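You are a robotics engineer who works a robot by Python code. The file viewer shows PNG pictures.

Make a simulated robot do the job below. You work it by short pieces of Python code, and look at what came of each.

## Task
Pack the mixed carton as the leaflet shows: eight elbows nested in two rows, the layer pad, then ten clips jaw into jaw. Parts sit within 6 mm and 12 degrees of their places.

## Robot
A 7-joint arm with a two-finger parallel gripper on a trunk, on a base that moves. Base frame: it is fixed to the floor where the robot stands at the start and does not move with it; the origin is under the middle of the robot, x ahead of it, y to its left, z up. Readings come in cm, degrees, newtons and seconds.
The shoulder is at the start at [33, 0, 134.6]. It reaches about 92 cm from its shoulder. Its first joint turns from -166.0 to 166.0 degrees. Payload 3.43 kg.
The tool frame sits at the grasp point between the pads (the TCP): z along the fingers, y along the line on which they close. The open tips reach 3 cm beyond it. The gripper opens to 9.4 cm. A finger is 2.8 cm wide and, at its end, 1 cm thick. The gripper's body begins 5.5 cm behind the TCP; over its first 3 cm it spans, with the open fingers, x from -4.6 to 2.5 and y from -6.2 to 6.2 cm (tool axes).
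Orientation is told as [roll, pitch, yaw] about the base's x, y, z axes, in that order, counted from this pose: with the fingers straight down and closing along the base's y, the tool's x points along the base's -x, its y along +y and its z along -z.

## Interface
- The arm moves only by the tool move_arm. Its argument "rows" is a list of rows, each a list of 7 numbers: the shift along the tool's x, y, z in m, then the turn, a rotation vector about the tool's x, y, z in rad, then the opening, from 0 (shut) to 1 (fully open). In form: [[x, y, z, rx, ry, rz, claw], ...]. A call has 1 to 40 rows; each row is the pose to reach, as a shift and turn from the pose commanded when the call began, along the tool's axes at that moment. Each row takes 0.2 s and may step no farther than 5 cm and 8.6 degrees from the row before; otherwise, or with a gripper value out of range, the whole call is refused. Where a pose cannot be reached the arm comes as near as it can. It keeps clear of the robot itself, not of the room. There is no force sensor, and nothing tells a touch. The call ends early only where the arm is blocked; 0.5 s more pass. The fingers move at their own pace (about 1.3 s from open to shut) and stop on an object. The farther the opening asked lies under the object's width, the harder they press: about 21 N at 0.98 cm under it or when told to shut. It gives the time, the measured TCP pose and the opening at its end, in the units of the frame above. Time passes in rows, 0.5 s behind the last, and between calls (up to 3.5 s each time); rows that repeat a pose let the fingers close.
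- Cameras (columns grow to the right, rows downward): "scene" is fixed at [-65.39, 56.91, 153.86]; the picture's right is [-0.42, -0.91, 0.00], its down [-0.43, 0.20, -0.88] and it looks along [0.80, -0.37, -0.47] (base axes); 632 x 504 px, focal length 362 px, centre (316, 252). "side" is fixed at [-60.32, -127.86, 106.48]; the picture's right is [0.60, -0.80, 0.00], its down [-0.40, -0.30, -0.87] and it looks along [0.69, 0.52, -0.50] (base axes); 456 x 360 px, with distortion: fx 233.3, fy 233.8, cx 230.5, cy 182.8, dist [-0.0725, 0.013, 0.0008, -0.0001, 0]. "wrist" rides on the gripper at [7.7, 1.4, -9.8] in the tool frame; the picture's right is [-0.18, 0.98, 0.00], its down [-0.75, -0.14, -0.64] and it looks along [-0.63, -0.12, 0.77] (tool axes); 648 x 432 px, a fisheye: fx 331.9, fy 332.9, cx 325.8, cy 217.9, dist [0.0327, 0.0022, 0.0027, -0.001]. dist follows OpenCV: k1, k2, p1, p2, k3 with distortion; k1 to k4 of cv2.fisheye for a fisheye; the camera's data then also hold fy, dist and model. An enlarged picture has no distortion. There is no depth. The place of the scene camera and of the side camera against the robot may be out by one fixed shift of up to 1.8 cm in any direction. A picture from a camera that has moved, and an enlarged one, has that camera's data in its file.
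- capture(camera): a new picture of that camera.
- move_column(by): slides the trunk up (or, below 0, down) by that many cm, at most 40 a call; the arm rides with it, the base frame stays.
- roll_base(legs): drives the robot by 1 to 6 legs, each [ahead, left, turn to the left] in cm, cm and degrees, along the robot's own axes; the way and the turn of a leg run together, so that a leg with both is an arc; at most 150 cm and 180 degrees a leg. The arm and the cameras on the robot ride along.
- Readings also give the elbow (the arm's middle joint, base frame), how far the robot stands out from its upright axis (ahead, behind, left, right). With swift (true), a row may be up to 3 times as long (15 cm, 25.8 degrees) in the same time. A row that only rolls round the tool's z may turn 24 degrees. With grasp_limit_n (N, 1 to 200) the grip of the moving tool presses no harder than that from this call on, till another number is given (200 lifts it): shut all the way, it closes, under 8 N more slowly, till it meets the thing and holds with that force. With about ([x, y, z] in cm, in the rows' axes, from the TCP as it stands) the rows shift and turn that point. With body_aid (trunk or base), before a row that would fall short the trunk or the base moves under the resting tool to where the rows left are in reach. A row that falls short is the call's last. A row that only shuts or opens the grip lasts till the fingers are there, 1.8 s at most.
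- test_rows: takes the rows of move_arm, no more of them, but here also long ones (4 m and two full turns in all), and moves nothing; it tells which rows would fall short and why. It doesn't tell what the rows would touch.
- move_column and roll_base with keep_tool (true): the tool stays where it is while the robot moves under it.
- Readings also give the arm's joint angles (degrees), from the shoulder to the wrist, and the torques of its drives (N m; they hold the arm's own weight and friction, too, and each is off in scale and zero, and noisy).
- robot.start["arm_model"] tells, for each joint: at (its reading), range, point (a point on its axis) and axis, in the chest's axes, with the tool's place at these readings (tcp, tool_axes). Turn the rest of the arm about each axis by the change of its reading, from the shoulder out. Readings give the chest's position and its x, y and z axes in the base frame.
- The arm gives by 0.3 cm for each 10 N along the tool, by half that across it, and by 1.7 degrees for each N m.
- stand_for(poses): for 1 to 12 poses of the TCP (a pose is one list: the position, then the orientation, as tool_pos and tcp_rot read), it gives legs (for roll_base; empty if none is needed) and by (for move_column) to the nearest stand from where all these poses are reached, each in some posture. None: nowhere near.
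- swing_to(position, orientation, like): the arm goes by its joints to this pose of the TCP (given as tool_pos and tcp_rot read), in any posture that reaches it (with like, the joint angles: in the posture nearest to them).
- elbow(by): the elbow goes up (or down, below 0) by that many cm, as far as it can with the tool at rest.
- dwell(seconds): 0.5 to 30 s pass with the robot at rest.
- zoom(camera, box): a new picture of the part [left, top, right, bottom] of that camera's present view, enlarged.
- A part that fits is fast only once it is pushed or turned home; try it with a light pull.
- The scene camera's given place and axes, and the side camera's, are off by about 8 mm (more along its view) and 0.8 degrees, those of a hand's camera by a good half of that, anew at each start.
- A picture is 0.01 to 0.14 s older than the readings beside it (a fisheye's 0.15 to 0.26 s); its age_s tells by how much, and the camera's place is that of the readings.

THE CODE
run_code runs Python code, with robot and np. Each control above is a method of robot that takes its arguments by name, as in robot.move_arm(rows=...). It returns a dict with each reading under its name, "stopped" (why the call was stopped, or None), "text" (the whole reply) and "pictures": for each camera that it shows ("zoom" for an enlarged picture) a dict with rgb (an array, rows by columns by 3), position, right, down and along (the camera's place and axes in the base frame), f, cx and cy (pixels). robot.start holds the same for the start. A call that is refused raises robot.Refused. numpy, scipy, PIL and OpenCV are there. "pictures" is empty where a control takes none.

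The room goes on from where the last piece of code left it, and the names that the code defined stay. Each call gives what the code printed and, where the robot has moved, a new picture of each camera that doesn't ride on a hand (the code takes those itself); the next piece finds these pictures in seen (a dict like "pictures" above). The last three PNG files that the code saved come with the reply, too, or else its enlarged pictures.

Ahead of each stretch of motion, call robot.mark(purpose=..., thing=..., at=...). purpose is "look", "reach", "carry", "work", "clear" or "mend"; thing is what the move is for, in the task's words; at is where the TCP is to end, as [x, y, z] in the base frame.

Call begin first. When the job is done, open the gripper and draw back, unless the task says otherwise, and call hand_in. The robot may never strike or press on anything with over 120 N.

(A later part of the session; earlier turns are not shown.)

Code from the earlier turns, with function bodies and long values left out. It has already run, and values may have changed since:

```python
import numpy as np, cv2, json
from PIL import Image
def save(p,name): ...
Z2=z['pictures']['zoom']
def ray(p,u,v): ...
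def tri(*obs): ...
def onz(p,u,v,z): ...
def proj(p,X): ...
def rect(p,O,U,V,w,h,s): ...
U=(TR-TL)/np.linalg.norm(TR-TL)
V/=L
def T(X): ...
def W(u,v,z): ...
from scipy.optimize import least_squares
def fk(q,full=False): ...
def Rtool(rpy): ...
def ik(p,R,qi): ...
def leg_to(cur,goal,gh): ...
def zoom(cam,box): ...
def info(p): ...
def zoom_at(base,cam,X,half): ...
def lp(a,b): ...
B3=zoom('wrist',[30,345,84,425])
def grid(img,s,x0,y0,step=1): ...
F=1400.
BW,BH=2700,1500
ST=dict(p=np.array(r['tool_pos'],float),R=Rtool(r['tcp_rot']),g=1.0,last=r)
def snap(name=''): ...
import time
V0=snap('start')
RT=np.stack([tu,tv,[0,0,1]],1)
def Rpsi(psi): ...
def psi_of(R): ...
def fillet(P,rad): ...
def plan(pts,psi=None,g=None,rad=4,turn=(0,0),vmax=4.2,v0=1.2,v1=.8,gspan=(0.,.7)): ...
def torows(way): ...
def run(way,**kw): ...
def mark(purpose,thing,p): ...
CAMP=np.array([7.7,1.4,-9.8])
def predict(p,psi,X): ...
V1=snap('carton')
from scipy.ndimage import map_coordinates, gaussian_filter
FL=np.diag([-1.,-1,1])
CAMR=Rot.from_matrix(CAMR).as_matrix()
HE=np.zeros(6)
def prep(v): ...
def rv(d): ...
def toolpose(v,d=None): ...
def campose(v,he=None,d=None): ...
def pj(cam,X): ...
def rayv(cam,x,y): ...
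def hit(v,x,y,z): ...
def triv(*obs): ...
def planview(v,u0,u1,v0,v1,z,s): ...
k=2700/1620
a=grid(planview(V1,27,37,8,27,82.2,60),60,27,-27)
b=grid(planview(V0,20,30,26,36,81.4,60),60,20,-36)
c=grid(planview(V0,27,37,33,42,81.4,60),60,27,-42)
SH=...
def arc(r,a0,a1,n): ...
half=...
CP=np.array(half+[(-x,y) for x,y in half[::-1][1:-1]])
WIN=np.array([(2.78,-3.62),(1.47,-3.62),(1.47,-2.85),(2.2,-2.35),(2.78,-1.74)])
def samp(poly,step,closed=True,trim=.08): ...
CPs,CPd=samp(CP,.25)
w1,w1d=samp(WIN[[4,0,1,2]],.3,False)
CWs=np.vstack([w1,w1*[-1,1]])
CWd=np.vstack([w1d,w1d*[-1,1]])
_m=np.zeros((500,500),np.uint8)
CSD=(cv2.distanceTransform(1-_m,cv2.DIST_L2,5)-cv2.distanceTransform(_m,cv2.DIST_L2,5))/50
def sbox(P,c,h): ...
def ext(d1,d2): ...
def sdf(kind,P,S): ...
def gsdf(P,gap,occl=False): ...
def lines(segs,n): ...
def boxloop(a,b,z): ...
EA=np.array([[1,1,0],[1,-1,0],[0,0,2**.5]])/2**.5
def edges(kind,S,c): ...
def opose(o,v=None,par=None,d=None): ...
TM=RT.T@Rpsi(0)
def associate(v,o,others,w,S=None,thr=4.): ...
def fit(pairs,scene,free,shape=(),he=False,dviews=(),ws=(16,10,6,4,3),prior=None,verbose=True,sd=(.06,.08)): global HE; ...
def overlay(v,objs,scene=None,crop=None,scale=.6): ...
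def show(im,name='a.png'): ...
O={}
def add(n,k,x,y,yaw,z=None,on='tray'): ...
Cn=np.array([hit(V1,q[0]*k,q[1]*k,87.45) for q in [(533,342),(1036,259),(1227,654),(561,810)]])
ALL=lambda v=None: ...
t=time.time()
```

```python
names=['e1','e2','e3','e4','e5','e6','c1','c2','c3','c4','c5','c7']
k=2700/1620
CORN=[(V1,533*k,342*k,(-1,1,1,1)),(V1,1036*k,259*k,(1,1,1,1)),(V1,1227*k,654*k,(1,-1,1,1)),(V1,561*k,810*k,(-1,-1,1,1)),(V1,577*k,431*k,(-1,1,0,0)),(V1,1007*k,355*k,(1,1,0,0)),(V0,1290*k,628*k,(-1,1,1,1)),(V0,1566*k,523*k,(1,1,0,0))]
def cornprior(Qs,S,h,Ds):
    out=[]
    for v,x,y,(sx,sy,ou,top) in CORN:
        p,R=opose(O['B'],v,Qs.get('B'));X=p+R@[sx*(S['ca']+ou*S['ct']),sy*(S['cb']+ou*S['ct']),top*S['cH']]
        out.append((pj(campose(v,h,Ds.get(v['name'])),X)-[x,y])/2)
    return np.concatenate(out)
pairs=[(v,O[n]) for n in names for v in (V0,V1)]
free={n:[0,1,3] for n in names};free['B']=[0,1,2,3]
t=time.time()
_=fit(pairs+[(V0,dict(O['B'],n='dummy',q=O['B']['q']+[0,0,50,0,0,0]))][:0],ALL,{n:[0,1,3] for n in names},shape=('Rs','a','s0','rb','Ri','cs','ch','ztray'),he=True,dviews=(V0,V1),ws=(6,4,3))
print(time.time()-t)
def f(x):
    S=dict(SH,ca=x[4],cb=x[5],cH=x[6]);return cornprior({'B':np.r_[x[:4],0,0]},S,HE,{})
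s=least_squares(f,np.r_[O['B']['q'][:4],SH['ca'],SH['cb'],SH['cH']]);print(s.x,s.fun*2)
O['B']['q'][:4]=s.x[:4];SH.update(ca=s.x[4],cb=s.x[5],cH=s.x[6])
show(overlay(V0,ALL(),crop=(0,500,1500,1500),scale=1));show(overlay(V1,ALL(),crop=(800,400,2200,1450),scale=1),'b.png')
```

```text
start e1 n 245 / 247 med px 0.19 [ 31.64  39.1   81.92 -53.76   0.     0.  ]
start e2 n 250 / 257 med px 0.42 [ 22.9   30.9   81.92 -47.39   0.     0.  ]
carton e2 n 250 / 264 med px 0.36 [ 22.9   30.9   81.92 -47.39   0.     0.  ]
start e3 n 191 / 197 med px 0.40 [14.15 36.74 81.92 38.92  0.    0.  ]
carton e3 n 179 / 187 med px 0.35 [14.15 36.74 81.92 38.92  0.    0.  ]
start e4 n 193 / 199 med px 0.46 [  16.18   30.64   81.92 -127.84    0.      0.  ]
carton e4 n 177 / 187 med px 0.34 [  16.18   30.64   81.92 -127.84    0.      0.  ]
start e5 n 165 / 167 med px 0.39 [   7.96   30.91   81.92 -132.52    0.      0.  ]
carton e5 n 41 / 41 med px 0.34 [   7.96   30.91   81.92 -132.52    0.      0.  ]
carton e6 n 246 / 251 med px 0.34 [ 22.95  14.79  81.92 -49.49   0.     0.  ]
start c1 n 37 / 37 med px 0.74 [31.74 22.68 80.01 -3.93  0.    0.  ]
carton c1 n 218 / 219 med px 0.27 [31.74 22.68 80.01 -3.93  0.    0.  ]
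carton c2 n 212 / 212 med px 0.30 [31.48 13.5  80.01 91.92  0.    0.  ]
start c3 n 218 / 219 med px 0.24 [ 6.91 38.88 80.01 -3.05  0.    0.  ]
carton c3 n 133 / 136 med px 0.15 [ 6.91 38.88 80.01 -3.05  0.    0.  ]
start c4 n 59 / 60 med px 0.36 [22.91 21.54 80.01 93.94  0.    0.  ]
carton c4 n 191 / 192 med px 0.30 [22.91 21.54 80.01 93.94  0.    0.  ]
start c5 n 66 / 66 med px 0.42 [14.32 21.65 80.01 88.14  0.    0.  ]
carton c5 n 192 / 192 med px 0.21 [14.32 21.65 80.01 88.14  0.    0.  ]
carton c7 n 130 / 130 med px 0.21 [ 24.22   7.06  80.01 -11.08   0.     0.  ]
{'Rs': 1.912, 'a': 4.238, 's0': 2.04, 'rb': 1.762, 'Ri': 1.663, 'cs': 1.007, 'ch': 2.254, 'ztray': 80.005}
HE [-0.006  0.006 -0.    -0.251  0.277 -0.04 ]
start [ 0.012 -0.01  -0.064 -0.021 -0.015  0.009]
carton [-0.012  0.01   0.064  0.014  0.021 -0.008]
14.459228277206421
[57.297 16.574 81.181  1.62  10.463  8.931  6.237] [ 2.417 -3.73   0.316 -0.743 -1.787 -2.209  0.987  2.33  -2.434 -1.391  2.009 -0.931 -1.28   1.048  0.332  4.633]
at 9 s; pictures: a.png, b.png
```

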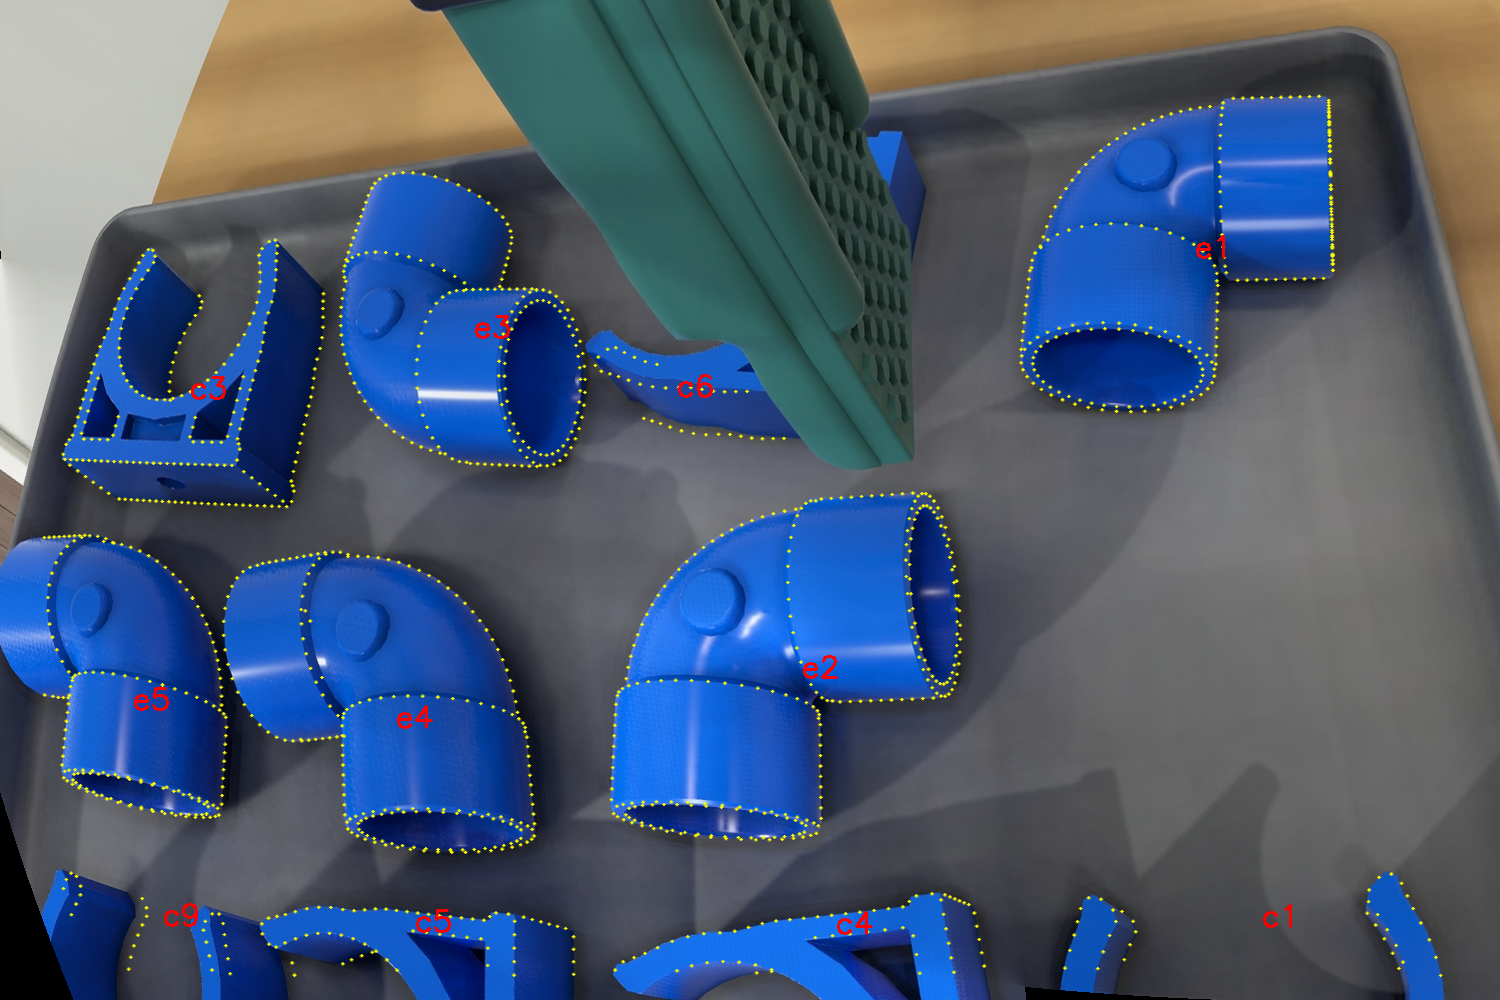

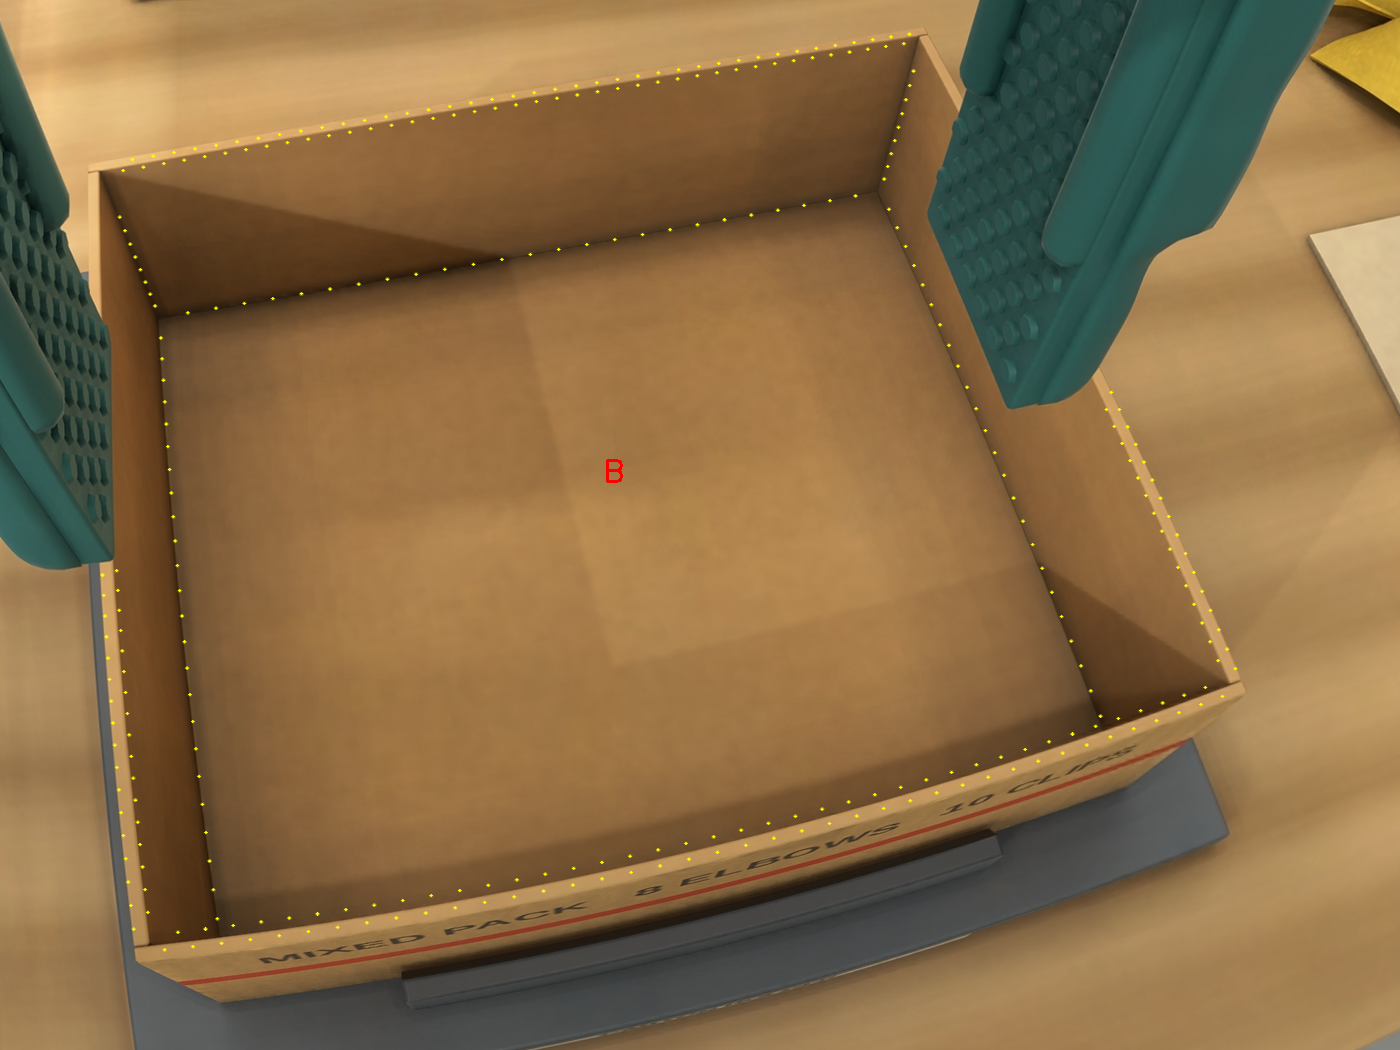

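```python
O['B']['q'][1]-=.06;SH['cb']+=.08
_=fit([(V0,O['B']),(V1,O['B'])],ALL,{'B':[0,1,2,3]},shape=('ca','cb','cH','ct'),ws=(5,4,3,3))
free={n:[0,1,3] for n in names};free['B']=[0,1,2,3]
_=fit(pairs+[(V0,O['B']),(V1,O['B'])],ALL,free,shape=('Rs','a','s0','rb','Ri','cs','ch','ztray','ca','cb','cH','ct'),he=True,dviews=(V0,V1),ws=(3,3),verbose=False)
print(SH,HE,O['B']['q'],V0['d'],V1['d'])
show(overlay(V1,ALL(),crop=(800,400,2200,1450),scale=1),'b.png')
# leaflet step 3 (affine camera from the carton's corners)
a_,b_,t_,H_=SH['ca'],SH['cb'],SH['ct'],SH['cH'];A_,B_=a_+t_,b_+t_
P3=np.array([(-A_,B_,H_),(A_,B_,H_),(A_,-B_,H_),(-A_,-B_,H_),(-A_,-B_,-.3),(A_,-B_,-.3),(A_,B_,-.3),(-a_,b_,0),(-a_,b_,H_),(a_,b_,H_),(a_,-b_,H_)])
p2=np.array([(257,103),(1238,282),(1057,1037),(78,856),(77,1007),(1057,1186),(1239,436),(268,259),(268,120),(1221,293),(1047,1021)],float)
Ma,*_=np.linalg.lstsq(np.c_[P3,np.ones(len(P3))],p2,rcond=None);print(Ma,(np.c_[P3,np.ones(len(P3))]@Ma-p2).round(1).T)
L3=rect(B3,lp(24,4.5),U,V,11,11,120)
vd=np.cross(Ma[:3,0],Ma[:3,1]);vd/=np.linalg.norm(vd);vd*=np.sign(vd[2]);print('view dir',vd)
def back(x,y,z): return np.linalg.solve(Ma[:2].T,np.array([x,y])-Ma[3]-z*Ma[2])
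for q in [(312,378),(542,420),(772,462),(1003,504)]: print('far boss',back(*q,2*SH['Rs']))
for q in [(310,677),(540,719),(770,761),(1000,803)]: print('near boss',back(*q,2*SH['Rs']))
```

```text
start B n 118 / 121 med px 0.26 [57.27 16.56 80.93  1.78  0.    0.  ]
carton B n 303 / 315 med px 0.19 [57.27 16.56 80.93  1.78  0.    0.  ]
{'ca': 10.495, 'cb': 9.091, 'cH': 6.512, 'ct': 0.282}
{'Rs': np.float64(1.9120537921783771), 'a': np.float64(4.237398301680264), 's0': np.float64(2.0398405754360436), 'rb': np.float64(1.7620838274323867), 'Ri': np.float64(1.6628352465905962), 'hb': 1.95, 'cs': np.float64(1.007235720691679), 'ch': np.float64(2.2534067586203768), 'ca': np.float64(10.499605614013062), 'cb': np.float64(9.089090826026041), 'ct': np.float64(0.2817842710235129), 'cH': np.float64(6.506212060750868), 'pa': 10.2, 'pb': 8.75, 'pt': 0.3, 'rt': 0.28, 'rH': 2.1, 'ztray': np.float64(80.01214126728144)} [-0.006  0.005 -0.    -0.259  0.268 -0.039] [57.265 16.563 80.94   1.798  0.     0.   ] [ 0.014 -0.011 -0.072 -0.017 -0.001  0.005] [-0.014  0.011  0.072  0.01   0.008 -0.004]
[[ 45.447   8.343]
 [  9.633 -40.137]
 [ -0.06  -22.097]
 [657.715 713.638]] [[ 0.6 -0.4  0.  -0.9  0.5  0.4 -1.   0.1 -0.3  1.  -0.1]
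 [ 0.8  1.7 -1.1  0.  -0.6  0.3 -1.9  2.2 -2.5 -0.3  1.3]]
view dir [ 0.099 -0.464  0.88 ]
far boss [-8.551  4.48 ]
far boss [-3.492  4.485]
far boss [1.568 4.49 ]
far boss [6.649 4.5  ]
near boss [-7.081 -2.664]
near boss [-2.022 -2.659]
near boss [ 3.038 -2.654]
near boss [ 8.098 -2.648]
at 9 s; pictures: b.png
```

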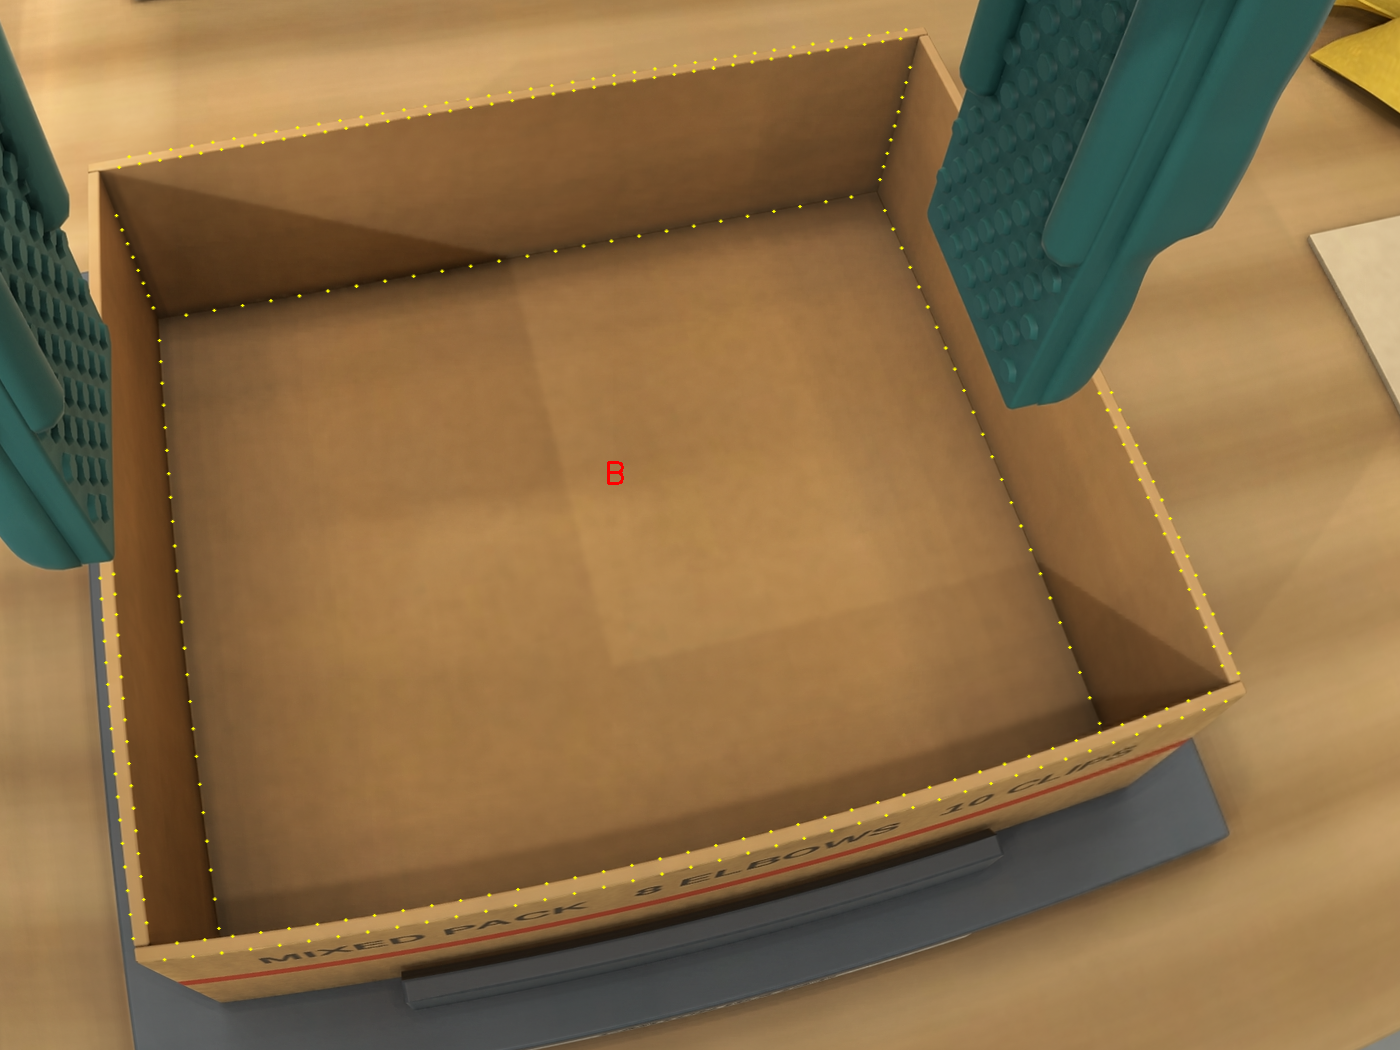

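```python
def boxpts(c,h,step=.2):
    g=[np.linspace(-x,x,max(2,int(np.ceil(2*x/step))+1)) for x in h];out=[]
    for ax in range(3):
        for sg in (-1,1):
            gg=list(g);gg[ax]=np.array([sg*h[ax]]);out.append(np.stack(np.meshgrid(*gg),-1).reshape(-1,3))
    return np.vstack(out)+c
def gpts(gap):
    h=gap/2;P=np.vstack([boxpts([0,h+.5,1.65],[1.4,.5,1.35]),boxpts([0,h+.75,-1.8],[1.45,.75,2.1],.3),boxpts([0,h+.9,-4.7],[1.6,.9,.8],.4)])
    return np.vstack([P,P*[1,-1,1],boxpts([-1.05,0,-7],[3.55,6.2,1.5],.8)])
def Rz(a): return rv([0,0,a])
def clearance(p,psi,gap,objs,up=(0,.5,1,2,3)):
    P=gpts(gap)@(Rz(psi)@TM).T+p;P=np.vstack([P+[0,0,u] for u in up]);out={}
    for o in objs:
        q,R=opose(o)
        if o['k'] in 'EC' and np.linalg.norm(q[:2]-np.array(p)[:2])>15: continue
        d=sdf(o['k'],(P-q)@R,SH).min()
        if d<1.5: out[o['n']]=round(float(d),2)
    return out
def inB(x,y,z,yaw):
    b=O['B']['q'];return np.r_[b[:3]+Rz(b[3])@[x,y,z],yaw+b[3],0,0]
EX=[-9.365,-4.30,.765,5.83]
def slotE(row,i,dx=0,dy=0,dz=0):
    s=1 if row==1 else -1
    return inB(s*(EX[i-1]+dx),s*(4.49+dy),SH['Rs']+dz,0 if row==1 else 180)
def grip(q,kind,depth,m0=0):
    """TCP, closing direction (deg), width for an elbow at q; wall-side socket is local +y"""
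    Rs,a=SH['Rs'],SH['a']
    if kind=='G2':
        x1=Rs*2**.5+1.4;x0=SH['s0']*(2**.5-1)-SH['rb'];c=[(x0+x1)/2,0];ang=0;w=x1-x0
    elif kind=='G3w': s=(a-Rs)/2;c=[(s+m0)/2**.5,(s-m0)/2**.5];ang=45;w=a+Rs
    elif kind=='G3c': s=(a-Rs)/2;c=[(s+m0)/2**.5,-(s-m0)/2**.5];ang=-45;w=a+Rs
    elif kind=='G1c': c=[m0/2**.5,-m0/2**.5];ang=45;w=2*Rs
    return q[:3]+Rz(q[3])@[c[0],c[1],3-depth],q[3]+ang,w
def mk(n,k,q): return dict(n=n,k=k,q=np.array(q,float))
row1=[mk('F%d'%i,'E',slotE(1,i,dx)) for i,dx in zip((1,2,3,4),(-.14,-.19,.02,.24))]
row2=[mk('N%d'%i,'E',slotE(2,i,dx)) for i,dx in zip((1,2,3,4),(-.14,-.19,.02,.24))]
for nm,q,kd,dp,m0,obs in [('N4',slotE(2,4,-1.5),'G2',.6,0,row1),('N1',slotE(2,1,1.8),'G2',.6,0,row1+[mk('N4','E',slotE(2,4,-1.5))]),
      ('N2',row2[1]['q'],'G3w',.6,2.35,row1+[row2[0],row2[3]]),('N2g1',row2[1]['q'],'G1c',.6,3.4,row1+[row2[0],row2[3]]),('N3',slotE(2,3,.02,0,2.35),'G3w',.3,1.6,row1+[row2[0],row2[1],row2[3]])]:
    p,ang,w=grip(q,kd,dp,m0);print(nm,p,round(ang,1),round(w,2),clearance(p,ang,w+.5,[O['B']]+obs))
tray=lambda n:[o for o in O.values() if o['n']!=n]
for n in ['e1','e2','e3','e4','e5','e6']:
    for kd,m0 in [('G2',0),('G3w',2.35),('G3w',1.6),('G1c',3.5)]:
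        p,ang,w=grip(O[n]['q'],kd,.6,m0);print(n,kd,m0,p,round(ang),clearance(p,ang,w+.9,tray(n)))
```

```text
N4 [51.485 11.889 85.252] 181.8 5.02 {'B': 0.32}
N1 [63.374 12.262 85.252] 181.8 5.02 {'B': 0.27}
N2 [59.385 12.977 85.252] 226.8 6.15 {'B': 1.0, 'F3': 0.95, 'N1': 0.26}
N2g1 [59.415 14.544 85.252] 226.8 3.82 {'B': 1.31, 'F3': -0.07, 'N1': 1.27}
N3 [54.659 12.298 87.902] 226.8 6.15 {'B': 0.47, 'N2': 0.22, 'N4': 0.39}
e1 G2 0 [32.574 37.808 84.324] -54 {}
e1 G3w 2.35 [32.423 36.594 84.324] -9 {}
e1 G3w 1.6 [32.538 37.335 84.324] -9 {}
e1 G1c 3.5 [31.099 35.635 84.324] -9 {}
e2 G2 0 [23.978 29.734 84.324] -47 {'c4': 0.97}
e2 G3w 2.35 [23.963 28.511 84.324] -2 {'e4': 0.85}
e2 G3w 1.6 [23.994 29.26  84.324] -2 {'e4': 0.98}
e2 G1c 3.5 [22.753 27.41  84.324] -2 {'e4': 0.76, 'c4': 0.82, 'c5': 1.46}
e3 G2 0 [15.39  37.742 84.324] 39 {'c3': 1.48}
e3 G3w 2.35 [16.61  37.649 84.324] 84 {'e4': 1.13}
e3 G3w 1.6 [15.864 37.728 84.324] 84 {'e4': 1.09}
e3 G1c 3.5 [17.63  36.371 84.324] 84 {'e4': 1.23}
e4 G2 0 [15.2   29.388 84.324] -128 {'e3': 1.18, 'c5': 0.72}
e4 G3w 2.35 [13.991 29.2   84.324] -83 {'e3': 1.15, 'c5': -0.07}
e4 G3w 1.6 [14.735 29.293 84.324] -83 {'e3': 0.79, 'c5': -0.07}
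e4 G1c 3.5 [12.705 30.21  84.324] -83 {}
e5 G2 0 [ 6.881 29.742 84.324] -133 {'e4': 1.17, 'c3': 0.95, 'c9': 1.35}
e5 G3w 2.35 [ 5.661 29.654 84.324] -88 {'c3': 0.42, 'c9': 0.44}
e5 G3w 1.6 [ 6.41  29.686 84.324] -88 {'c3': 0.34, 'c9': 0.43}
e5 G1c 3.5 [ 4.462 30.766 84.324] -88 {'c3': 0.53}
e6 G2 0 [23.984 13.58  84.324] -49 {'c4': 1.03}
e6 G3w 2.35 [23.924 12.357 84.324] -4 {'c2': 1.16}
e6 G3w 1.6 [23.983 13.105 84.324] -4 {'c2': 1.18}
e6 G1c 3.5 [22.675 11.302 84.324] -4 {'c7': 1.41}
at 9 s; pictures: none, as the robot has not moved
```

```python
def see(name):
    v=snap(name);prep(v);v['valid']=cv2.erode((v['F'].max(-1)>3).astype(np.uint8),np.ones((41,41),np.uint8))>0
    del v['img'];return v
p,ang,w=grip(O['e6']['q'],'G2',.6);h=p+[0,0,5]
way=plan([h+[0,0,4],h],psi=ang,g=(w+1.0)/9.4,rad=6,turn=(0,2))
print(len(way),robot.test_rows(rows=torows(way))['text'])
mark('reach','elbow',p);run(way)
V2=see('h1');show(overlay(V2,ALL()))
```

```text
12 every row is in reach
t 12.3 at [23.98 13.58 89.32] -49.5 err [ 0.2  -0.16 -0.21] [ 0.1 -0.   0.2] gap 6.02 q [-81.4, 79.9, 127.7, 120.0, -59.7, -64.1, 0.1] trunk 134.4 
["joints allow a turn about the tool's z of: [20.0, -230.0]"]
h1 cam-cmd [ 0.203 -0.003 -0.248] [ 0.231  0.079 -0.001] read-cmd [ 0.199 -0.158 -0.214] [ 0.141 -0.011  0.19 ]
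at 12 s; pictures: scene, side, a.png
```

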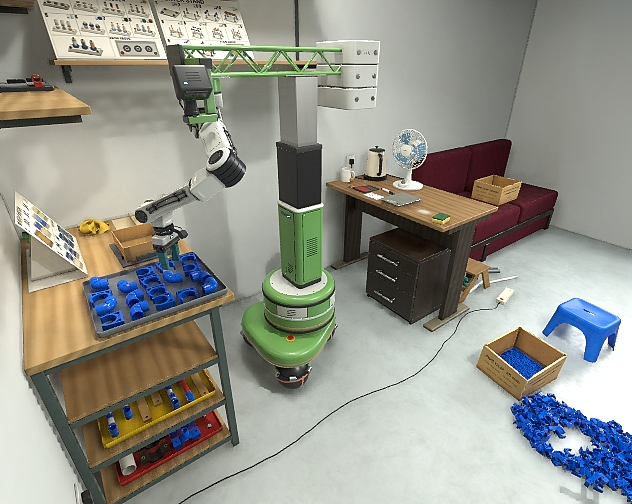

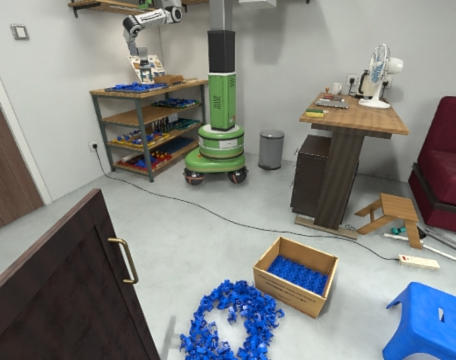

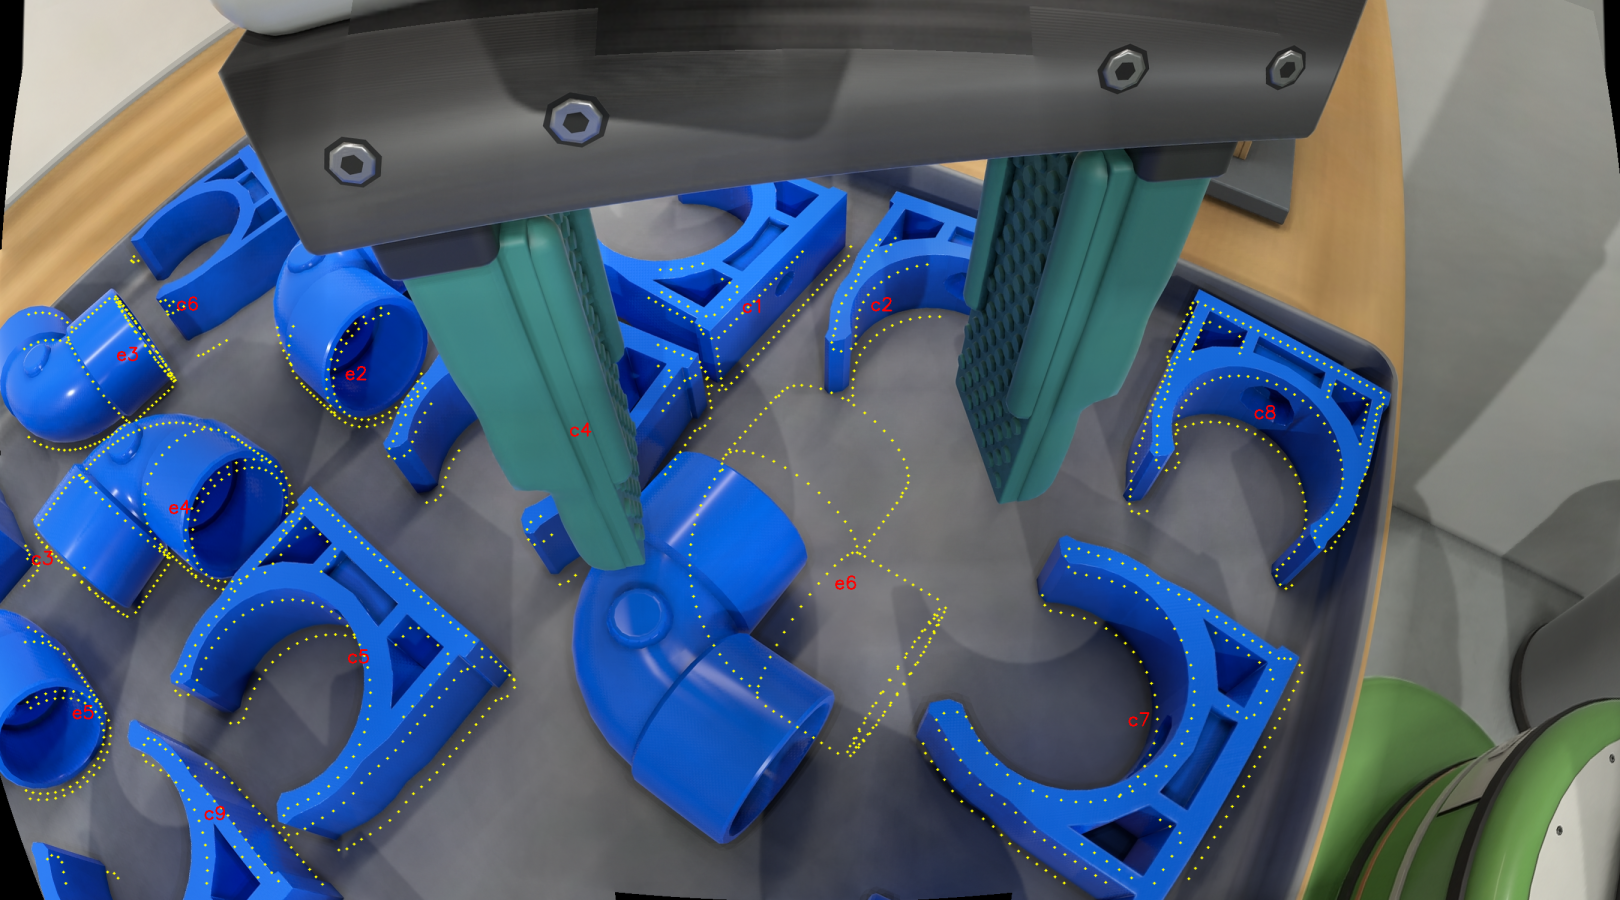

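```python
Zn=zoom('scene',[75,240,235,345]);show(np.vstack([Z2['rgb'],Zn['rgb']]),'b.png')
show(np.hstack([grid(planview(V1,14,38,0,26,82,30),30,14,-26,2),grid(planview(V2,14,38,0,26,82,30),30,14,-26,2)]),'c.png')
print(ST['last']['text'])
for x in way: print(x[0].round(1),round(x[1],1),round(x[2],2))
```

```text
time_s: 12.3
tool_pos: [67.14, 56.73, 89.11]
tcp_rot: [0.1, -0.1, 52.3]
finger_gap: 6.02
joint angles: [-81.4, 79.9, 127.7, 120.0, -59.7, -64.1, 0.1]
joint torques: [0.42, 15.73, -6.42, 3.61, -0.79, 0.0, 0.06]
elbow: [47.17, 35.74, 125.69]
joints allow a turn about the tool's z of: [20.0, -230.0]
trunk travel left (down, up): [-54.1, 6.9]
robot x, y, heading: [89.68, 2.15, 101.4]
stands out: [68.2, 45.0, 42.6, 31.0]
chest position: [83.23, 34.61, 134.4]
chest axes: [[-0.2011, 0.9796, -0.0001], [-0.9796, -0.2011, -0.0001], [-0.0001, 0.0001, 1.0]]
[ 53.5  10.7 102.5] -1.6 0.98
[ 51.   10.9 101.8] -4.6 0.94
[ 47.7  11.2 100.7] -9.5 0.89
[44.  11.6 99.6] -15.8 0.83
[40.3 12.  98.4] -22.6 0.78
[36.6 12.3 97.3] -29.5 0.72
[32.9 12.7 96.1] -36.1 0.66
[29.3 13.1 95. ] -41.9 0.64
[26.5 13.3 93.7] -46.1 0.64
[24.8 13.5 92. ] -48.7 0.64
[24.1 13.6 90.4] -49.5 0.64
[24.  13.6 89.3] -49.5 0.64
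at 12 s; pictures: b.png, c.png
```

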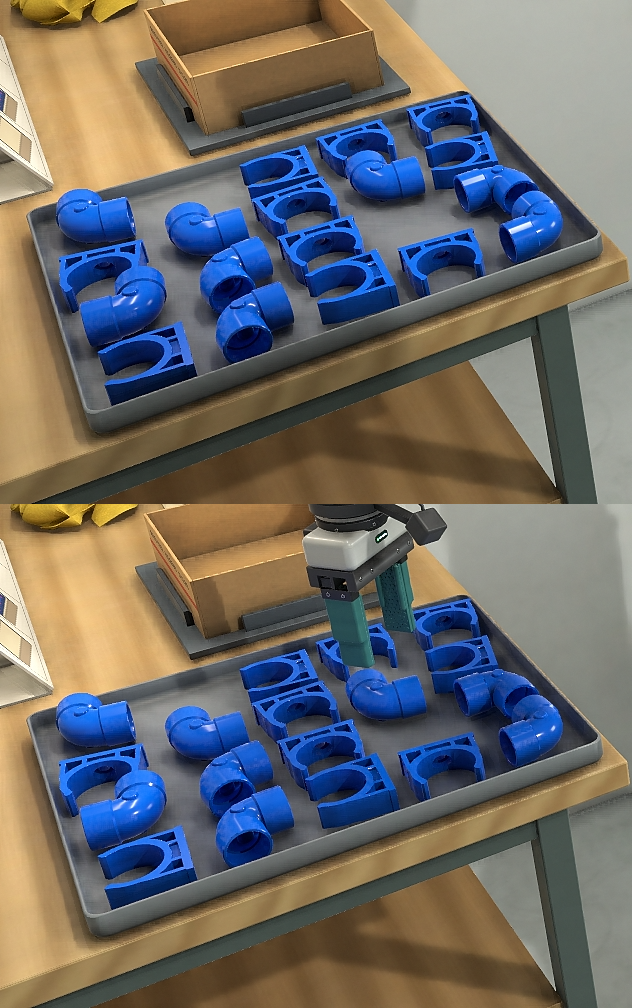

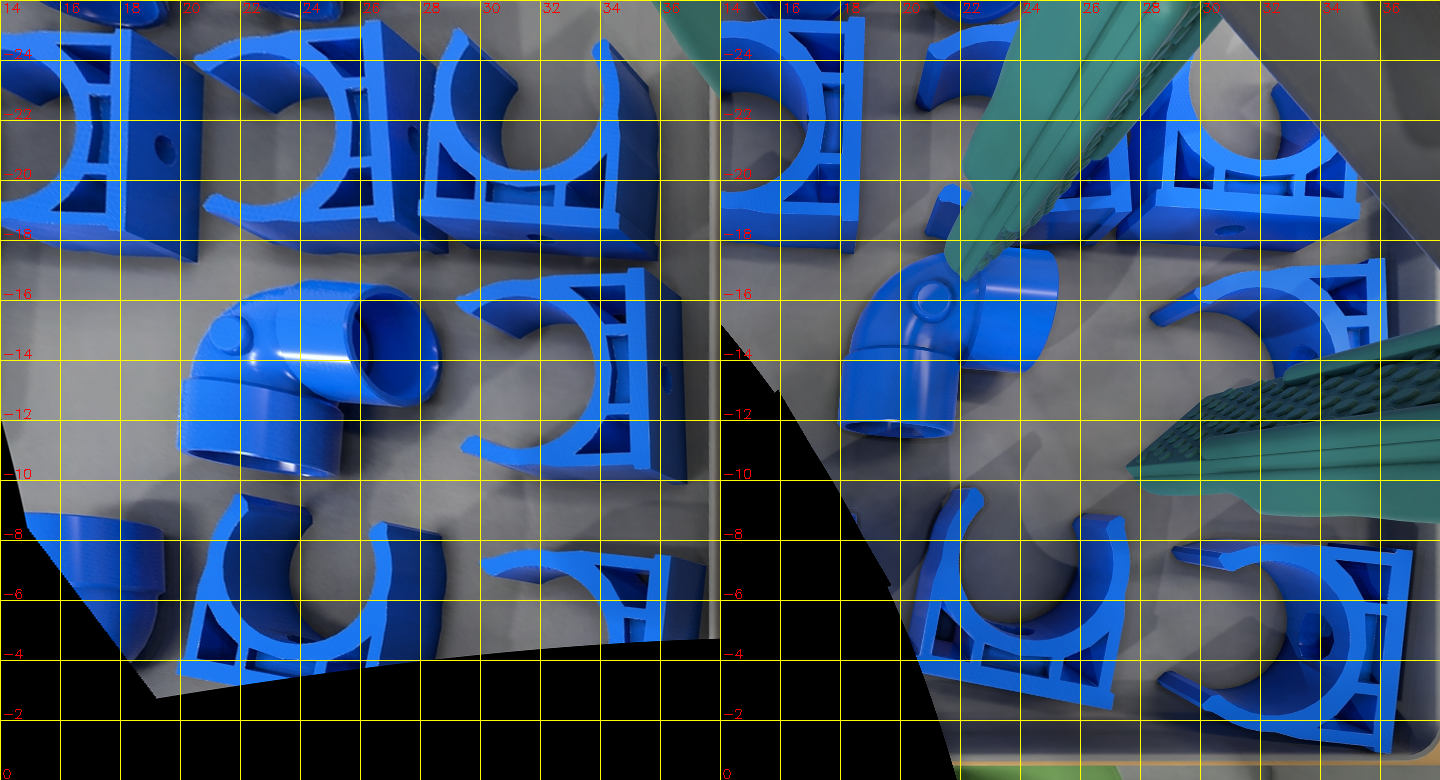

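```python
e6old=dict(O['e6'],n='e6old',q=O['e6']['q'].copy());O['e6']['q'][:2]=[20.4,15.5];O['e6']['q'][3]=-47
V2['d']=np.zeros(6)
def scene0(v): return [o for o in O.values() if o['n']!='e6']+[e6old if v['name'] in('start','carton') else O['e6']]
_=fit([(V2,O[n]) for n in ['c5','c7','e4','c1','c2','c4','e2']],scene0,{},dviews=(V2,),ws=(24,16,10,6,4),sd=(1,.1))
for n in ['e6','c8','c9','c6']: _=fit([(v,O[n]) for v in ((V2,) if n=='e6' else (V0,V1,V2))],scene0,{n:[0,1,3]},ws=(24,16,10,6,4))
names=['e1','e2','e3','e4','e5','c1','c2','c3','c4','c5','c6','c7','c8','c9']
pairs=[(v,O[n]) for n in names for v in (V0,V1,V2)]+[(V1,e6old),(V2,O['e6']),(V0,O['B']),(V1,O['B'])]
free={n:[0,1,3] for n in names+['e6','e6old']};free['B']=[0,1,2,3]
_=fit(pairs,scene0,free,shape=('Rs','a','s0','rb','Ri','cs','ch','ztray','ca','cb','cH','ct'),he=True,dviews=(V0,V1,V2),ws=(4,3,3))
show(overlay(V2,ALL()))
show(np.hstack([V2['F'][700:1000,880:1180],V2['F'][600:900,1540:1840]]).repeat(2,0).repeat(2,1),'b.png')
```

```text
h1 c5 n 191 / 195 med px 0.53 [14.32 21.66 80.01 88.14  0.    0.  ]
h1 c7 n 180 / 180 med px 0.52 [ 24.22   7.06  80.01 -11.05   0.     0.  ]
h1 e4 n 197 / 204 med px 0.55 [  16.18   30.65   81.92 -127.84    0.      0.  ]
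h1 c1 n 72 / 72 med px 0.36 [31.74 22.69 80.01 -3.91  0.    0.  ]
h1 c2 n 53 / 53 med px 0.35 [31.48 13.51 80.01 91.92  0.    0.  ]
h1 c4 n 64 / 64 med px 0.55 [22.91 21.55 80.01 93.94  0.    0.  ]
h1 e2 n 69 / 70 med px 0.56 [ 22.9   30.91  81.92 -47.39   0.     0.  ]
h1 [-0.135 -0.246 -0.123  0.013 -0.021 -0.049]
h1 e6 n 172 / 173 med px 0.87 [ 20.02  15.64  81.92 -49.93   0.     0.  ]
carton c8 n 83 / 83 med px 0.38 [31.93  4.6  80.01 83.79  0.    0.  ]
h1 c8 n 205 / 205 med px 0.48 [31.93  4.6  80.01 83.79  0.    0.  ]
start c9 n 27 / 27 med px 0.34 [ 8.24 22.49 80.01 -2.96  0.    0.  ]
carton c9 n 15 / 15 med px 0.22 [ 8.24 22.49 80.01 -2.96  0.    0.  ]
h1 c9 n 75 / 75 med px 0.64 [ 8.24 22.49 80.01 -2.96  0.    0.  ]
start c6 n 42 / 42 med px 0.44 [21.96 38.8  80.01 79.41  0.    0.  ]
carton c6 n 44 / 46 med px 0.31 [21.96 38.8  80.01 79.41  0.    0.  ]
h1 c6 n 6 / 6 med px 0.49 [21.96 38.8  80.01 79.41  0.    0.  ]
start e1 n 246 / 247 med px 0.16 [ 31.95  39.07  82.01 -53.78   0.     0.  ]
start e2 n 251 / 258 med px 0.42 [ 23.23  30.9   82.01 -47.4    0.     0.  ]
carton e2 n 251 / 264 med px 0.34 [ 23.23  30.9   82.01 -47.4    0.     0.  ]
h1 e2 n 61 / 62 med px 0.63 [ 23.23  30.9   82.01 -47.4    0.     0.  ]
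start e3 n 191 / 197 med px 0.42 [14.49 36.74 82.01 38.88  0.    0.  ]
carton e3 n 152 / 159 med px 0.34 [14.49 36.74 82.01 38.88  0.    0.  ]
h1 e3 n 137 / 139 med px 0.31 [14.49 36.74 82.01 38.88  0.    0.  ]
start e4 n 193 / 199 med px 0.48 [  16.5    30.65   82.01 -127.73    0.      0.  ]
carton e4 n 176 / 187 med px 0.36 [  16.5    30.65   82.01 -127.73    0.      0.  ]
h1 e4 n 192 / 205 med px 0.42 [  16.5    30.65   82.01 -127.73    0.      0.  ]
start e5 n 164 / 168 med px 0.34 [   8.31   30.92   82.01 -132.55    0.      0.  ]
carton e5 n 40 / 40 med px 0.43 [   8.31   30.92   82.01 -132.55    0.      0.  ]
h1 e5 n 72 / 75 med px 0.60 [   8.31   30.92   82.01 -132.55    0.      0.  ]
start c1 n 37 / 37 med px 0.58 [32.04 22.7  80.1  -3.95  0.    0.  ]
carton c1 n 218 / 219 med px 0.25 [32.04 22.7  80.1  -3.95  0.    0.  ]
h1 c1 n 72 / 76 med px 0.26 [32.04 22.7  80.1  -3.95  0.    0.  ]
carton c2 n 212 / 212 med px 0.29 [31.79 13.53 80.1  91.89  0.    0.  ]
h1 c2 n 46 / 49 med px 0.30 [31.79 13.53 80.1  91.89  0.    0.  ]
start c3 n 218 / 219 med px 0.23 [ 7.27 38.88 80.1  -3.06  0.    0.  ]
carton c3 n 133 / 136 med px 0.17 [ 7.27 38.88 80.1  -3.06  0.    0.  ]
h1 c3 n 9 / 9 med px 0.20 [ 7.27 38.88 80.1  -3.06  0.    0.  ]
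start c4 n 59 / 60 med px 0.42 [23.23 21.56 80.1  93.94  0.    0.  ]
carton c4 n 190 / 191 med px 0.29 [23.23 21.56 80.1  93.94  0.    0.  ]
h1 c4 n 68 / 68 med px 0.40 [23.23 21.56 80.1  93.94  0.    0.  ]
start c5 n 66 / 66 med px 0.42 [14.66 21.68 80.1  88.07  0.    0.  ]
carton c5 n 192 / 192 med px 0.23 [14.66 21.68 80.1  88.07  0.    0.  ]
h1 c5 n 186 / 195 med px 0.42 [14.66 21.68 80.1  88.07  0.    0.  ]
start c6 n 44 / 45 med px 0.19 [22.29 38.78 80.1  79.59  0.    0.  ]
carton c6 n 16 / 16 med px 0.33 [22.29 38.78 80.1  79.59  0.    0.  ]
carton c7 n 128 / 128 med px 0.27 [ 24.54   7.09  80.1  -11.06   0.     0.  ]
h1 c7 n 171 / 180 med px 0.54 [ 24.54   7.09  80.1  -11.06   0.     0.  ]
carton c8 n 83 / 83 med px 0.35 [32.24  4.64 80.1  83.84  0.    0.  ]
h1 c8 n 202 / 205 med px 0.44 [32.24  4.64 80.1  83.84  0.    0.  ]
start c9 n 27 / 27 med px 0.28 [ 8.59 22.51 80.1  -3.02  0.    0.  ]
carton c9 n 15 / 15 med px 0.19 [ 8.59 22.51 80.1  -3.02  0.    0.  ]
h1 c9 n 74 / 75 med px 0.62 [ 8.59 22.51 80.1  -3.02  0.    0.  ]
carton e6old n 246 / 251 med px 0.34 [ 23.28  14.81  82.01 -49.5    0.     0.  ]
h1 e6 n 169 / 178 med px 0.68 [ 20.35  15.67  82.01 -49.95   0.     0.  ]
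start B n 120 / 120 med px 0.16 [57.52 16.57 81.03  1.78  0.    0.  ]
carton B n 303 / 317 med px 0.16 [57.52 16.57 81.03  1.78  0.    0.  ]
{'Rs': 1.91, 'a': 4.229, 's0': 2.038, 'rb': 1.761, 'Ri': 1.66, 'cs': 1.006, 'ch': 2.249, 'ztray': 80.099, 'ca': 10.479, 'cb': 9.073, 'cH': 6.49, 'ct': 0.281}
HE [-0.022 -0.275 -0.002 -0.256  0.258 -0.008]
start [ 0.036 -0.02  -0.033 -0.016  0.005  0.014]
carton [-0.033  0.027  0.093  0.017  0.015  0.011]
h1 [-0.003 -0.007 -0.06  -0.013 -0.002 -0.024]
at 12 s; pictures: a.png, b.png
```

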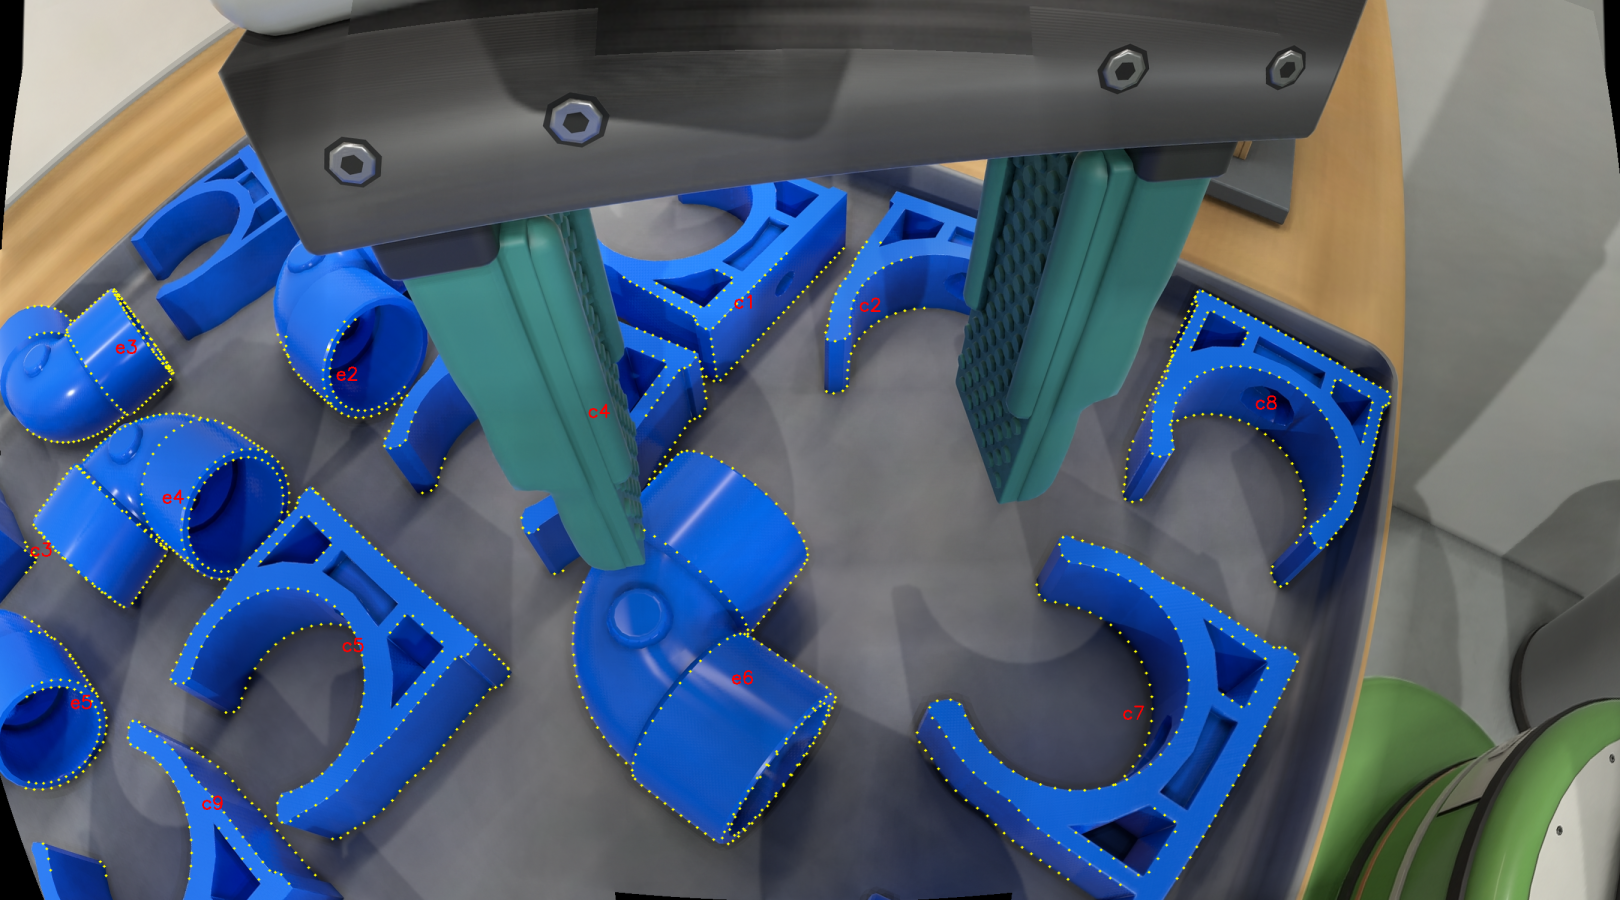

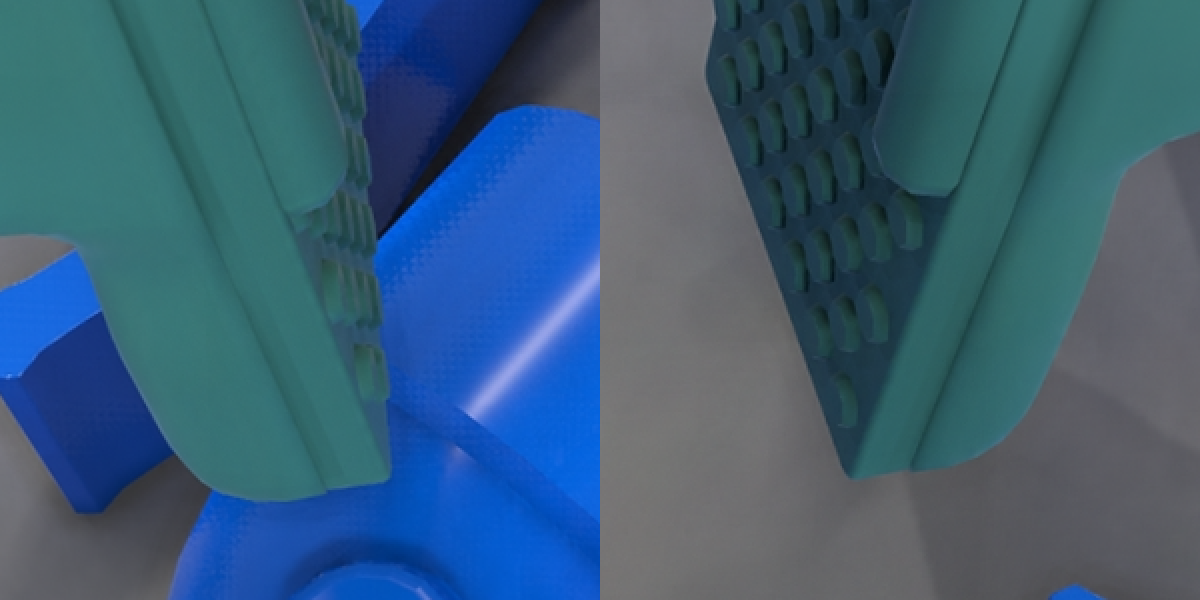

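```python
FC=[(1075,940,6.02,1,1),(1665.5,839.5,6.02,-1,1),(1593,637.5,6.02,-1,-1),(1810,808,9.41,-1,1),(1728,615,9.41,-1,-1),(912,960,9.41,1,1),(910,730,9.41,1,-1)]
def fres(x,he=None):
    he=HE if he is None else he
    cam=(CAMP+x[:3],rv(he[3:])@CAMR@FL)
    return np.concatenate([pj(cam,[sx*x[4],sy*(g/2+x[3]),3.])-[a,b] for a,b,g,sy,sx in FC])
s=least_squares(fres,[0,0,0,0,1.4]);print(s.x,s.fun.round(1))
s=least_squares(lambda x:fres(np.r_[x,1.4]),[0,0,0,0]);print(s.x,s.fun.round(1))
s=least_squares(lambda x:fres(np.r_[HE[0],x]),[0,0,0,1.4]);print(s.x,s.fun.round(1))
show(np.hstack([V1['F'][680:980,780:1080],V1['F'][560:860,1660:1960]]).repeat(2,0).repeat(2,1),'b.png')
```

```text
[-0.136 -0.011  0.044  0.066  1.379] [-0.1 -1.5 -0.3  1.1  0.2 -3.   0.1  2.4 -0.  -2.2  0.5 -1.6 -0.2  4.6]
[-0.054  0.002 -0.091  0.109] [-1.2 -0.9  0.6  1.4  0.7 -3.7 -0.5  3.  -1.  -2.6  1.2 -1.2  0.3  3.9]
[ 0.007 -0.146  0.126  1.399] [-1.7 -1.4  0.7  0.8  1.1 -3.2 -1.   2.6 -1.1 -2.1  1.4 -1.8  0.5  4.4]
at 12 s; pictures: b.png
```

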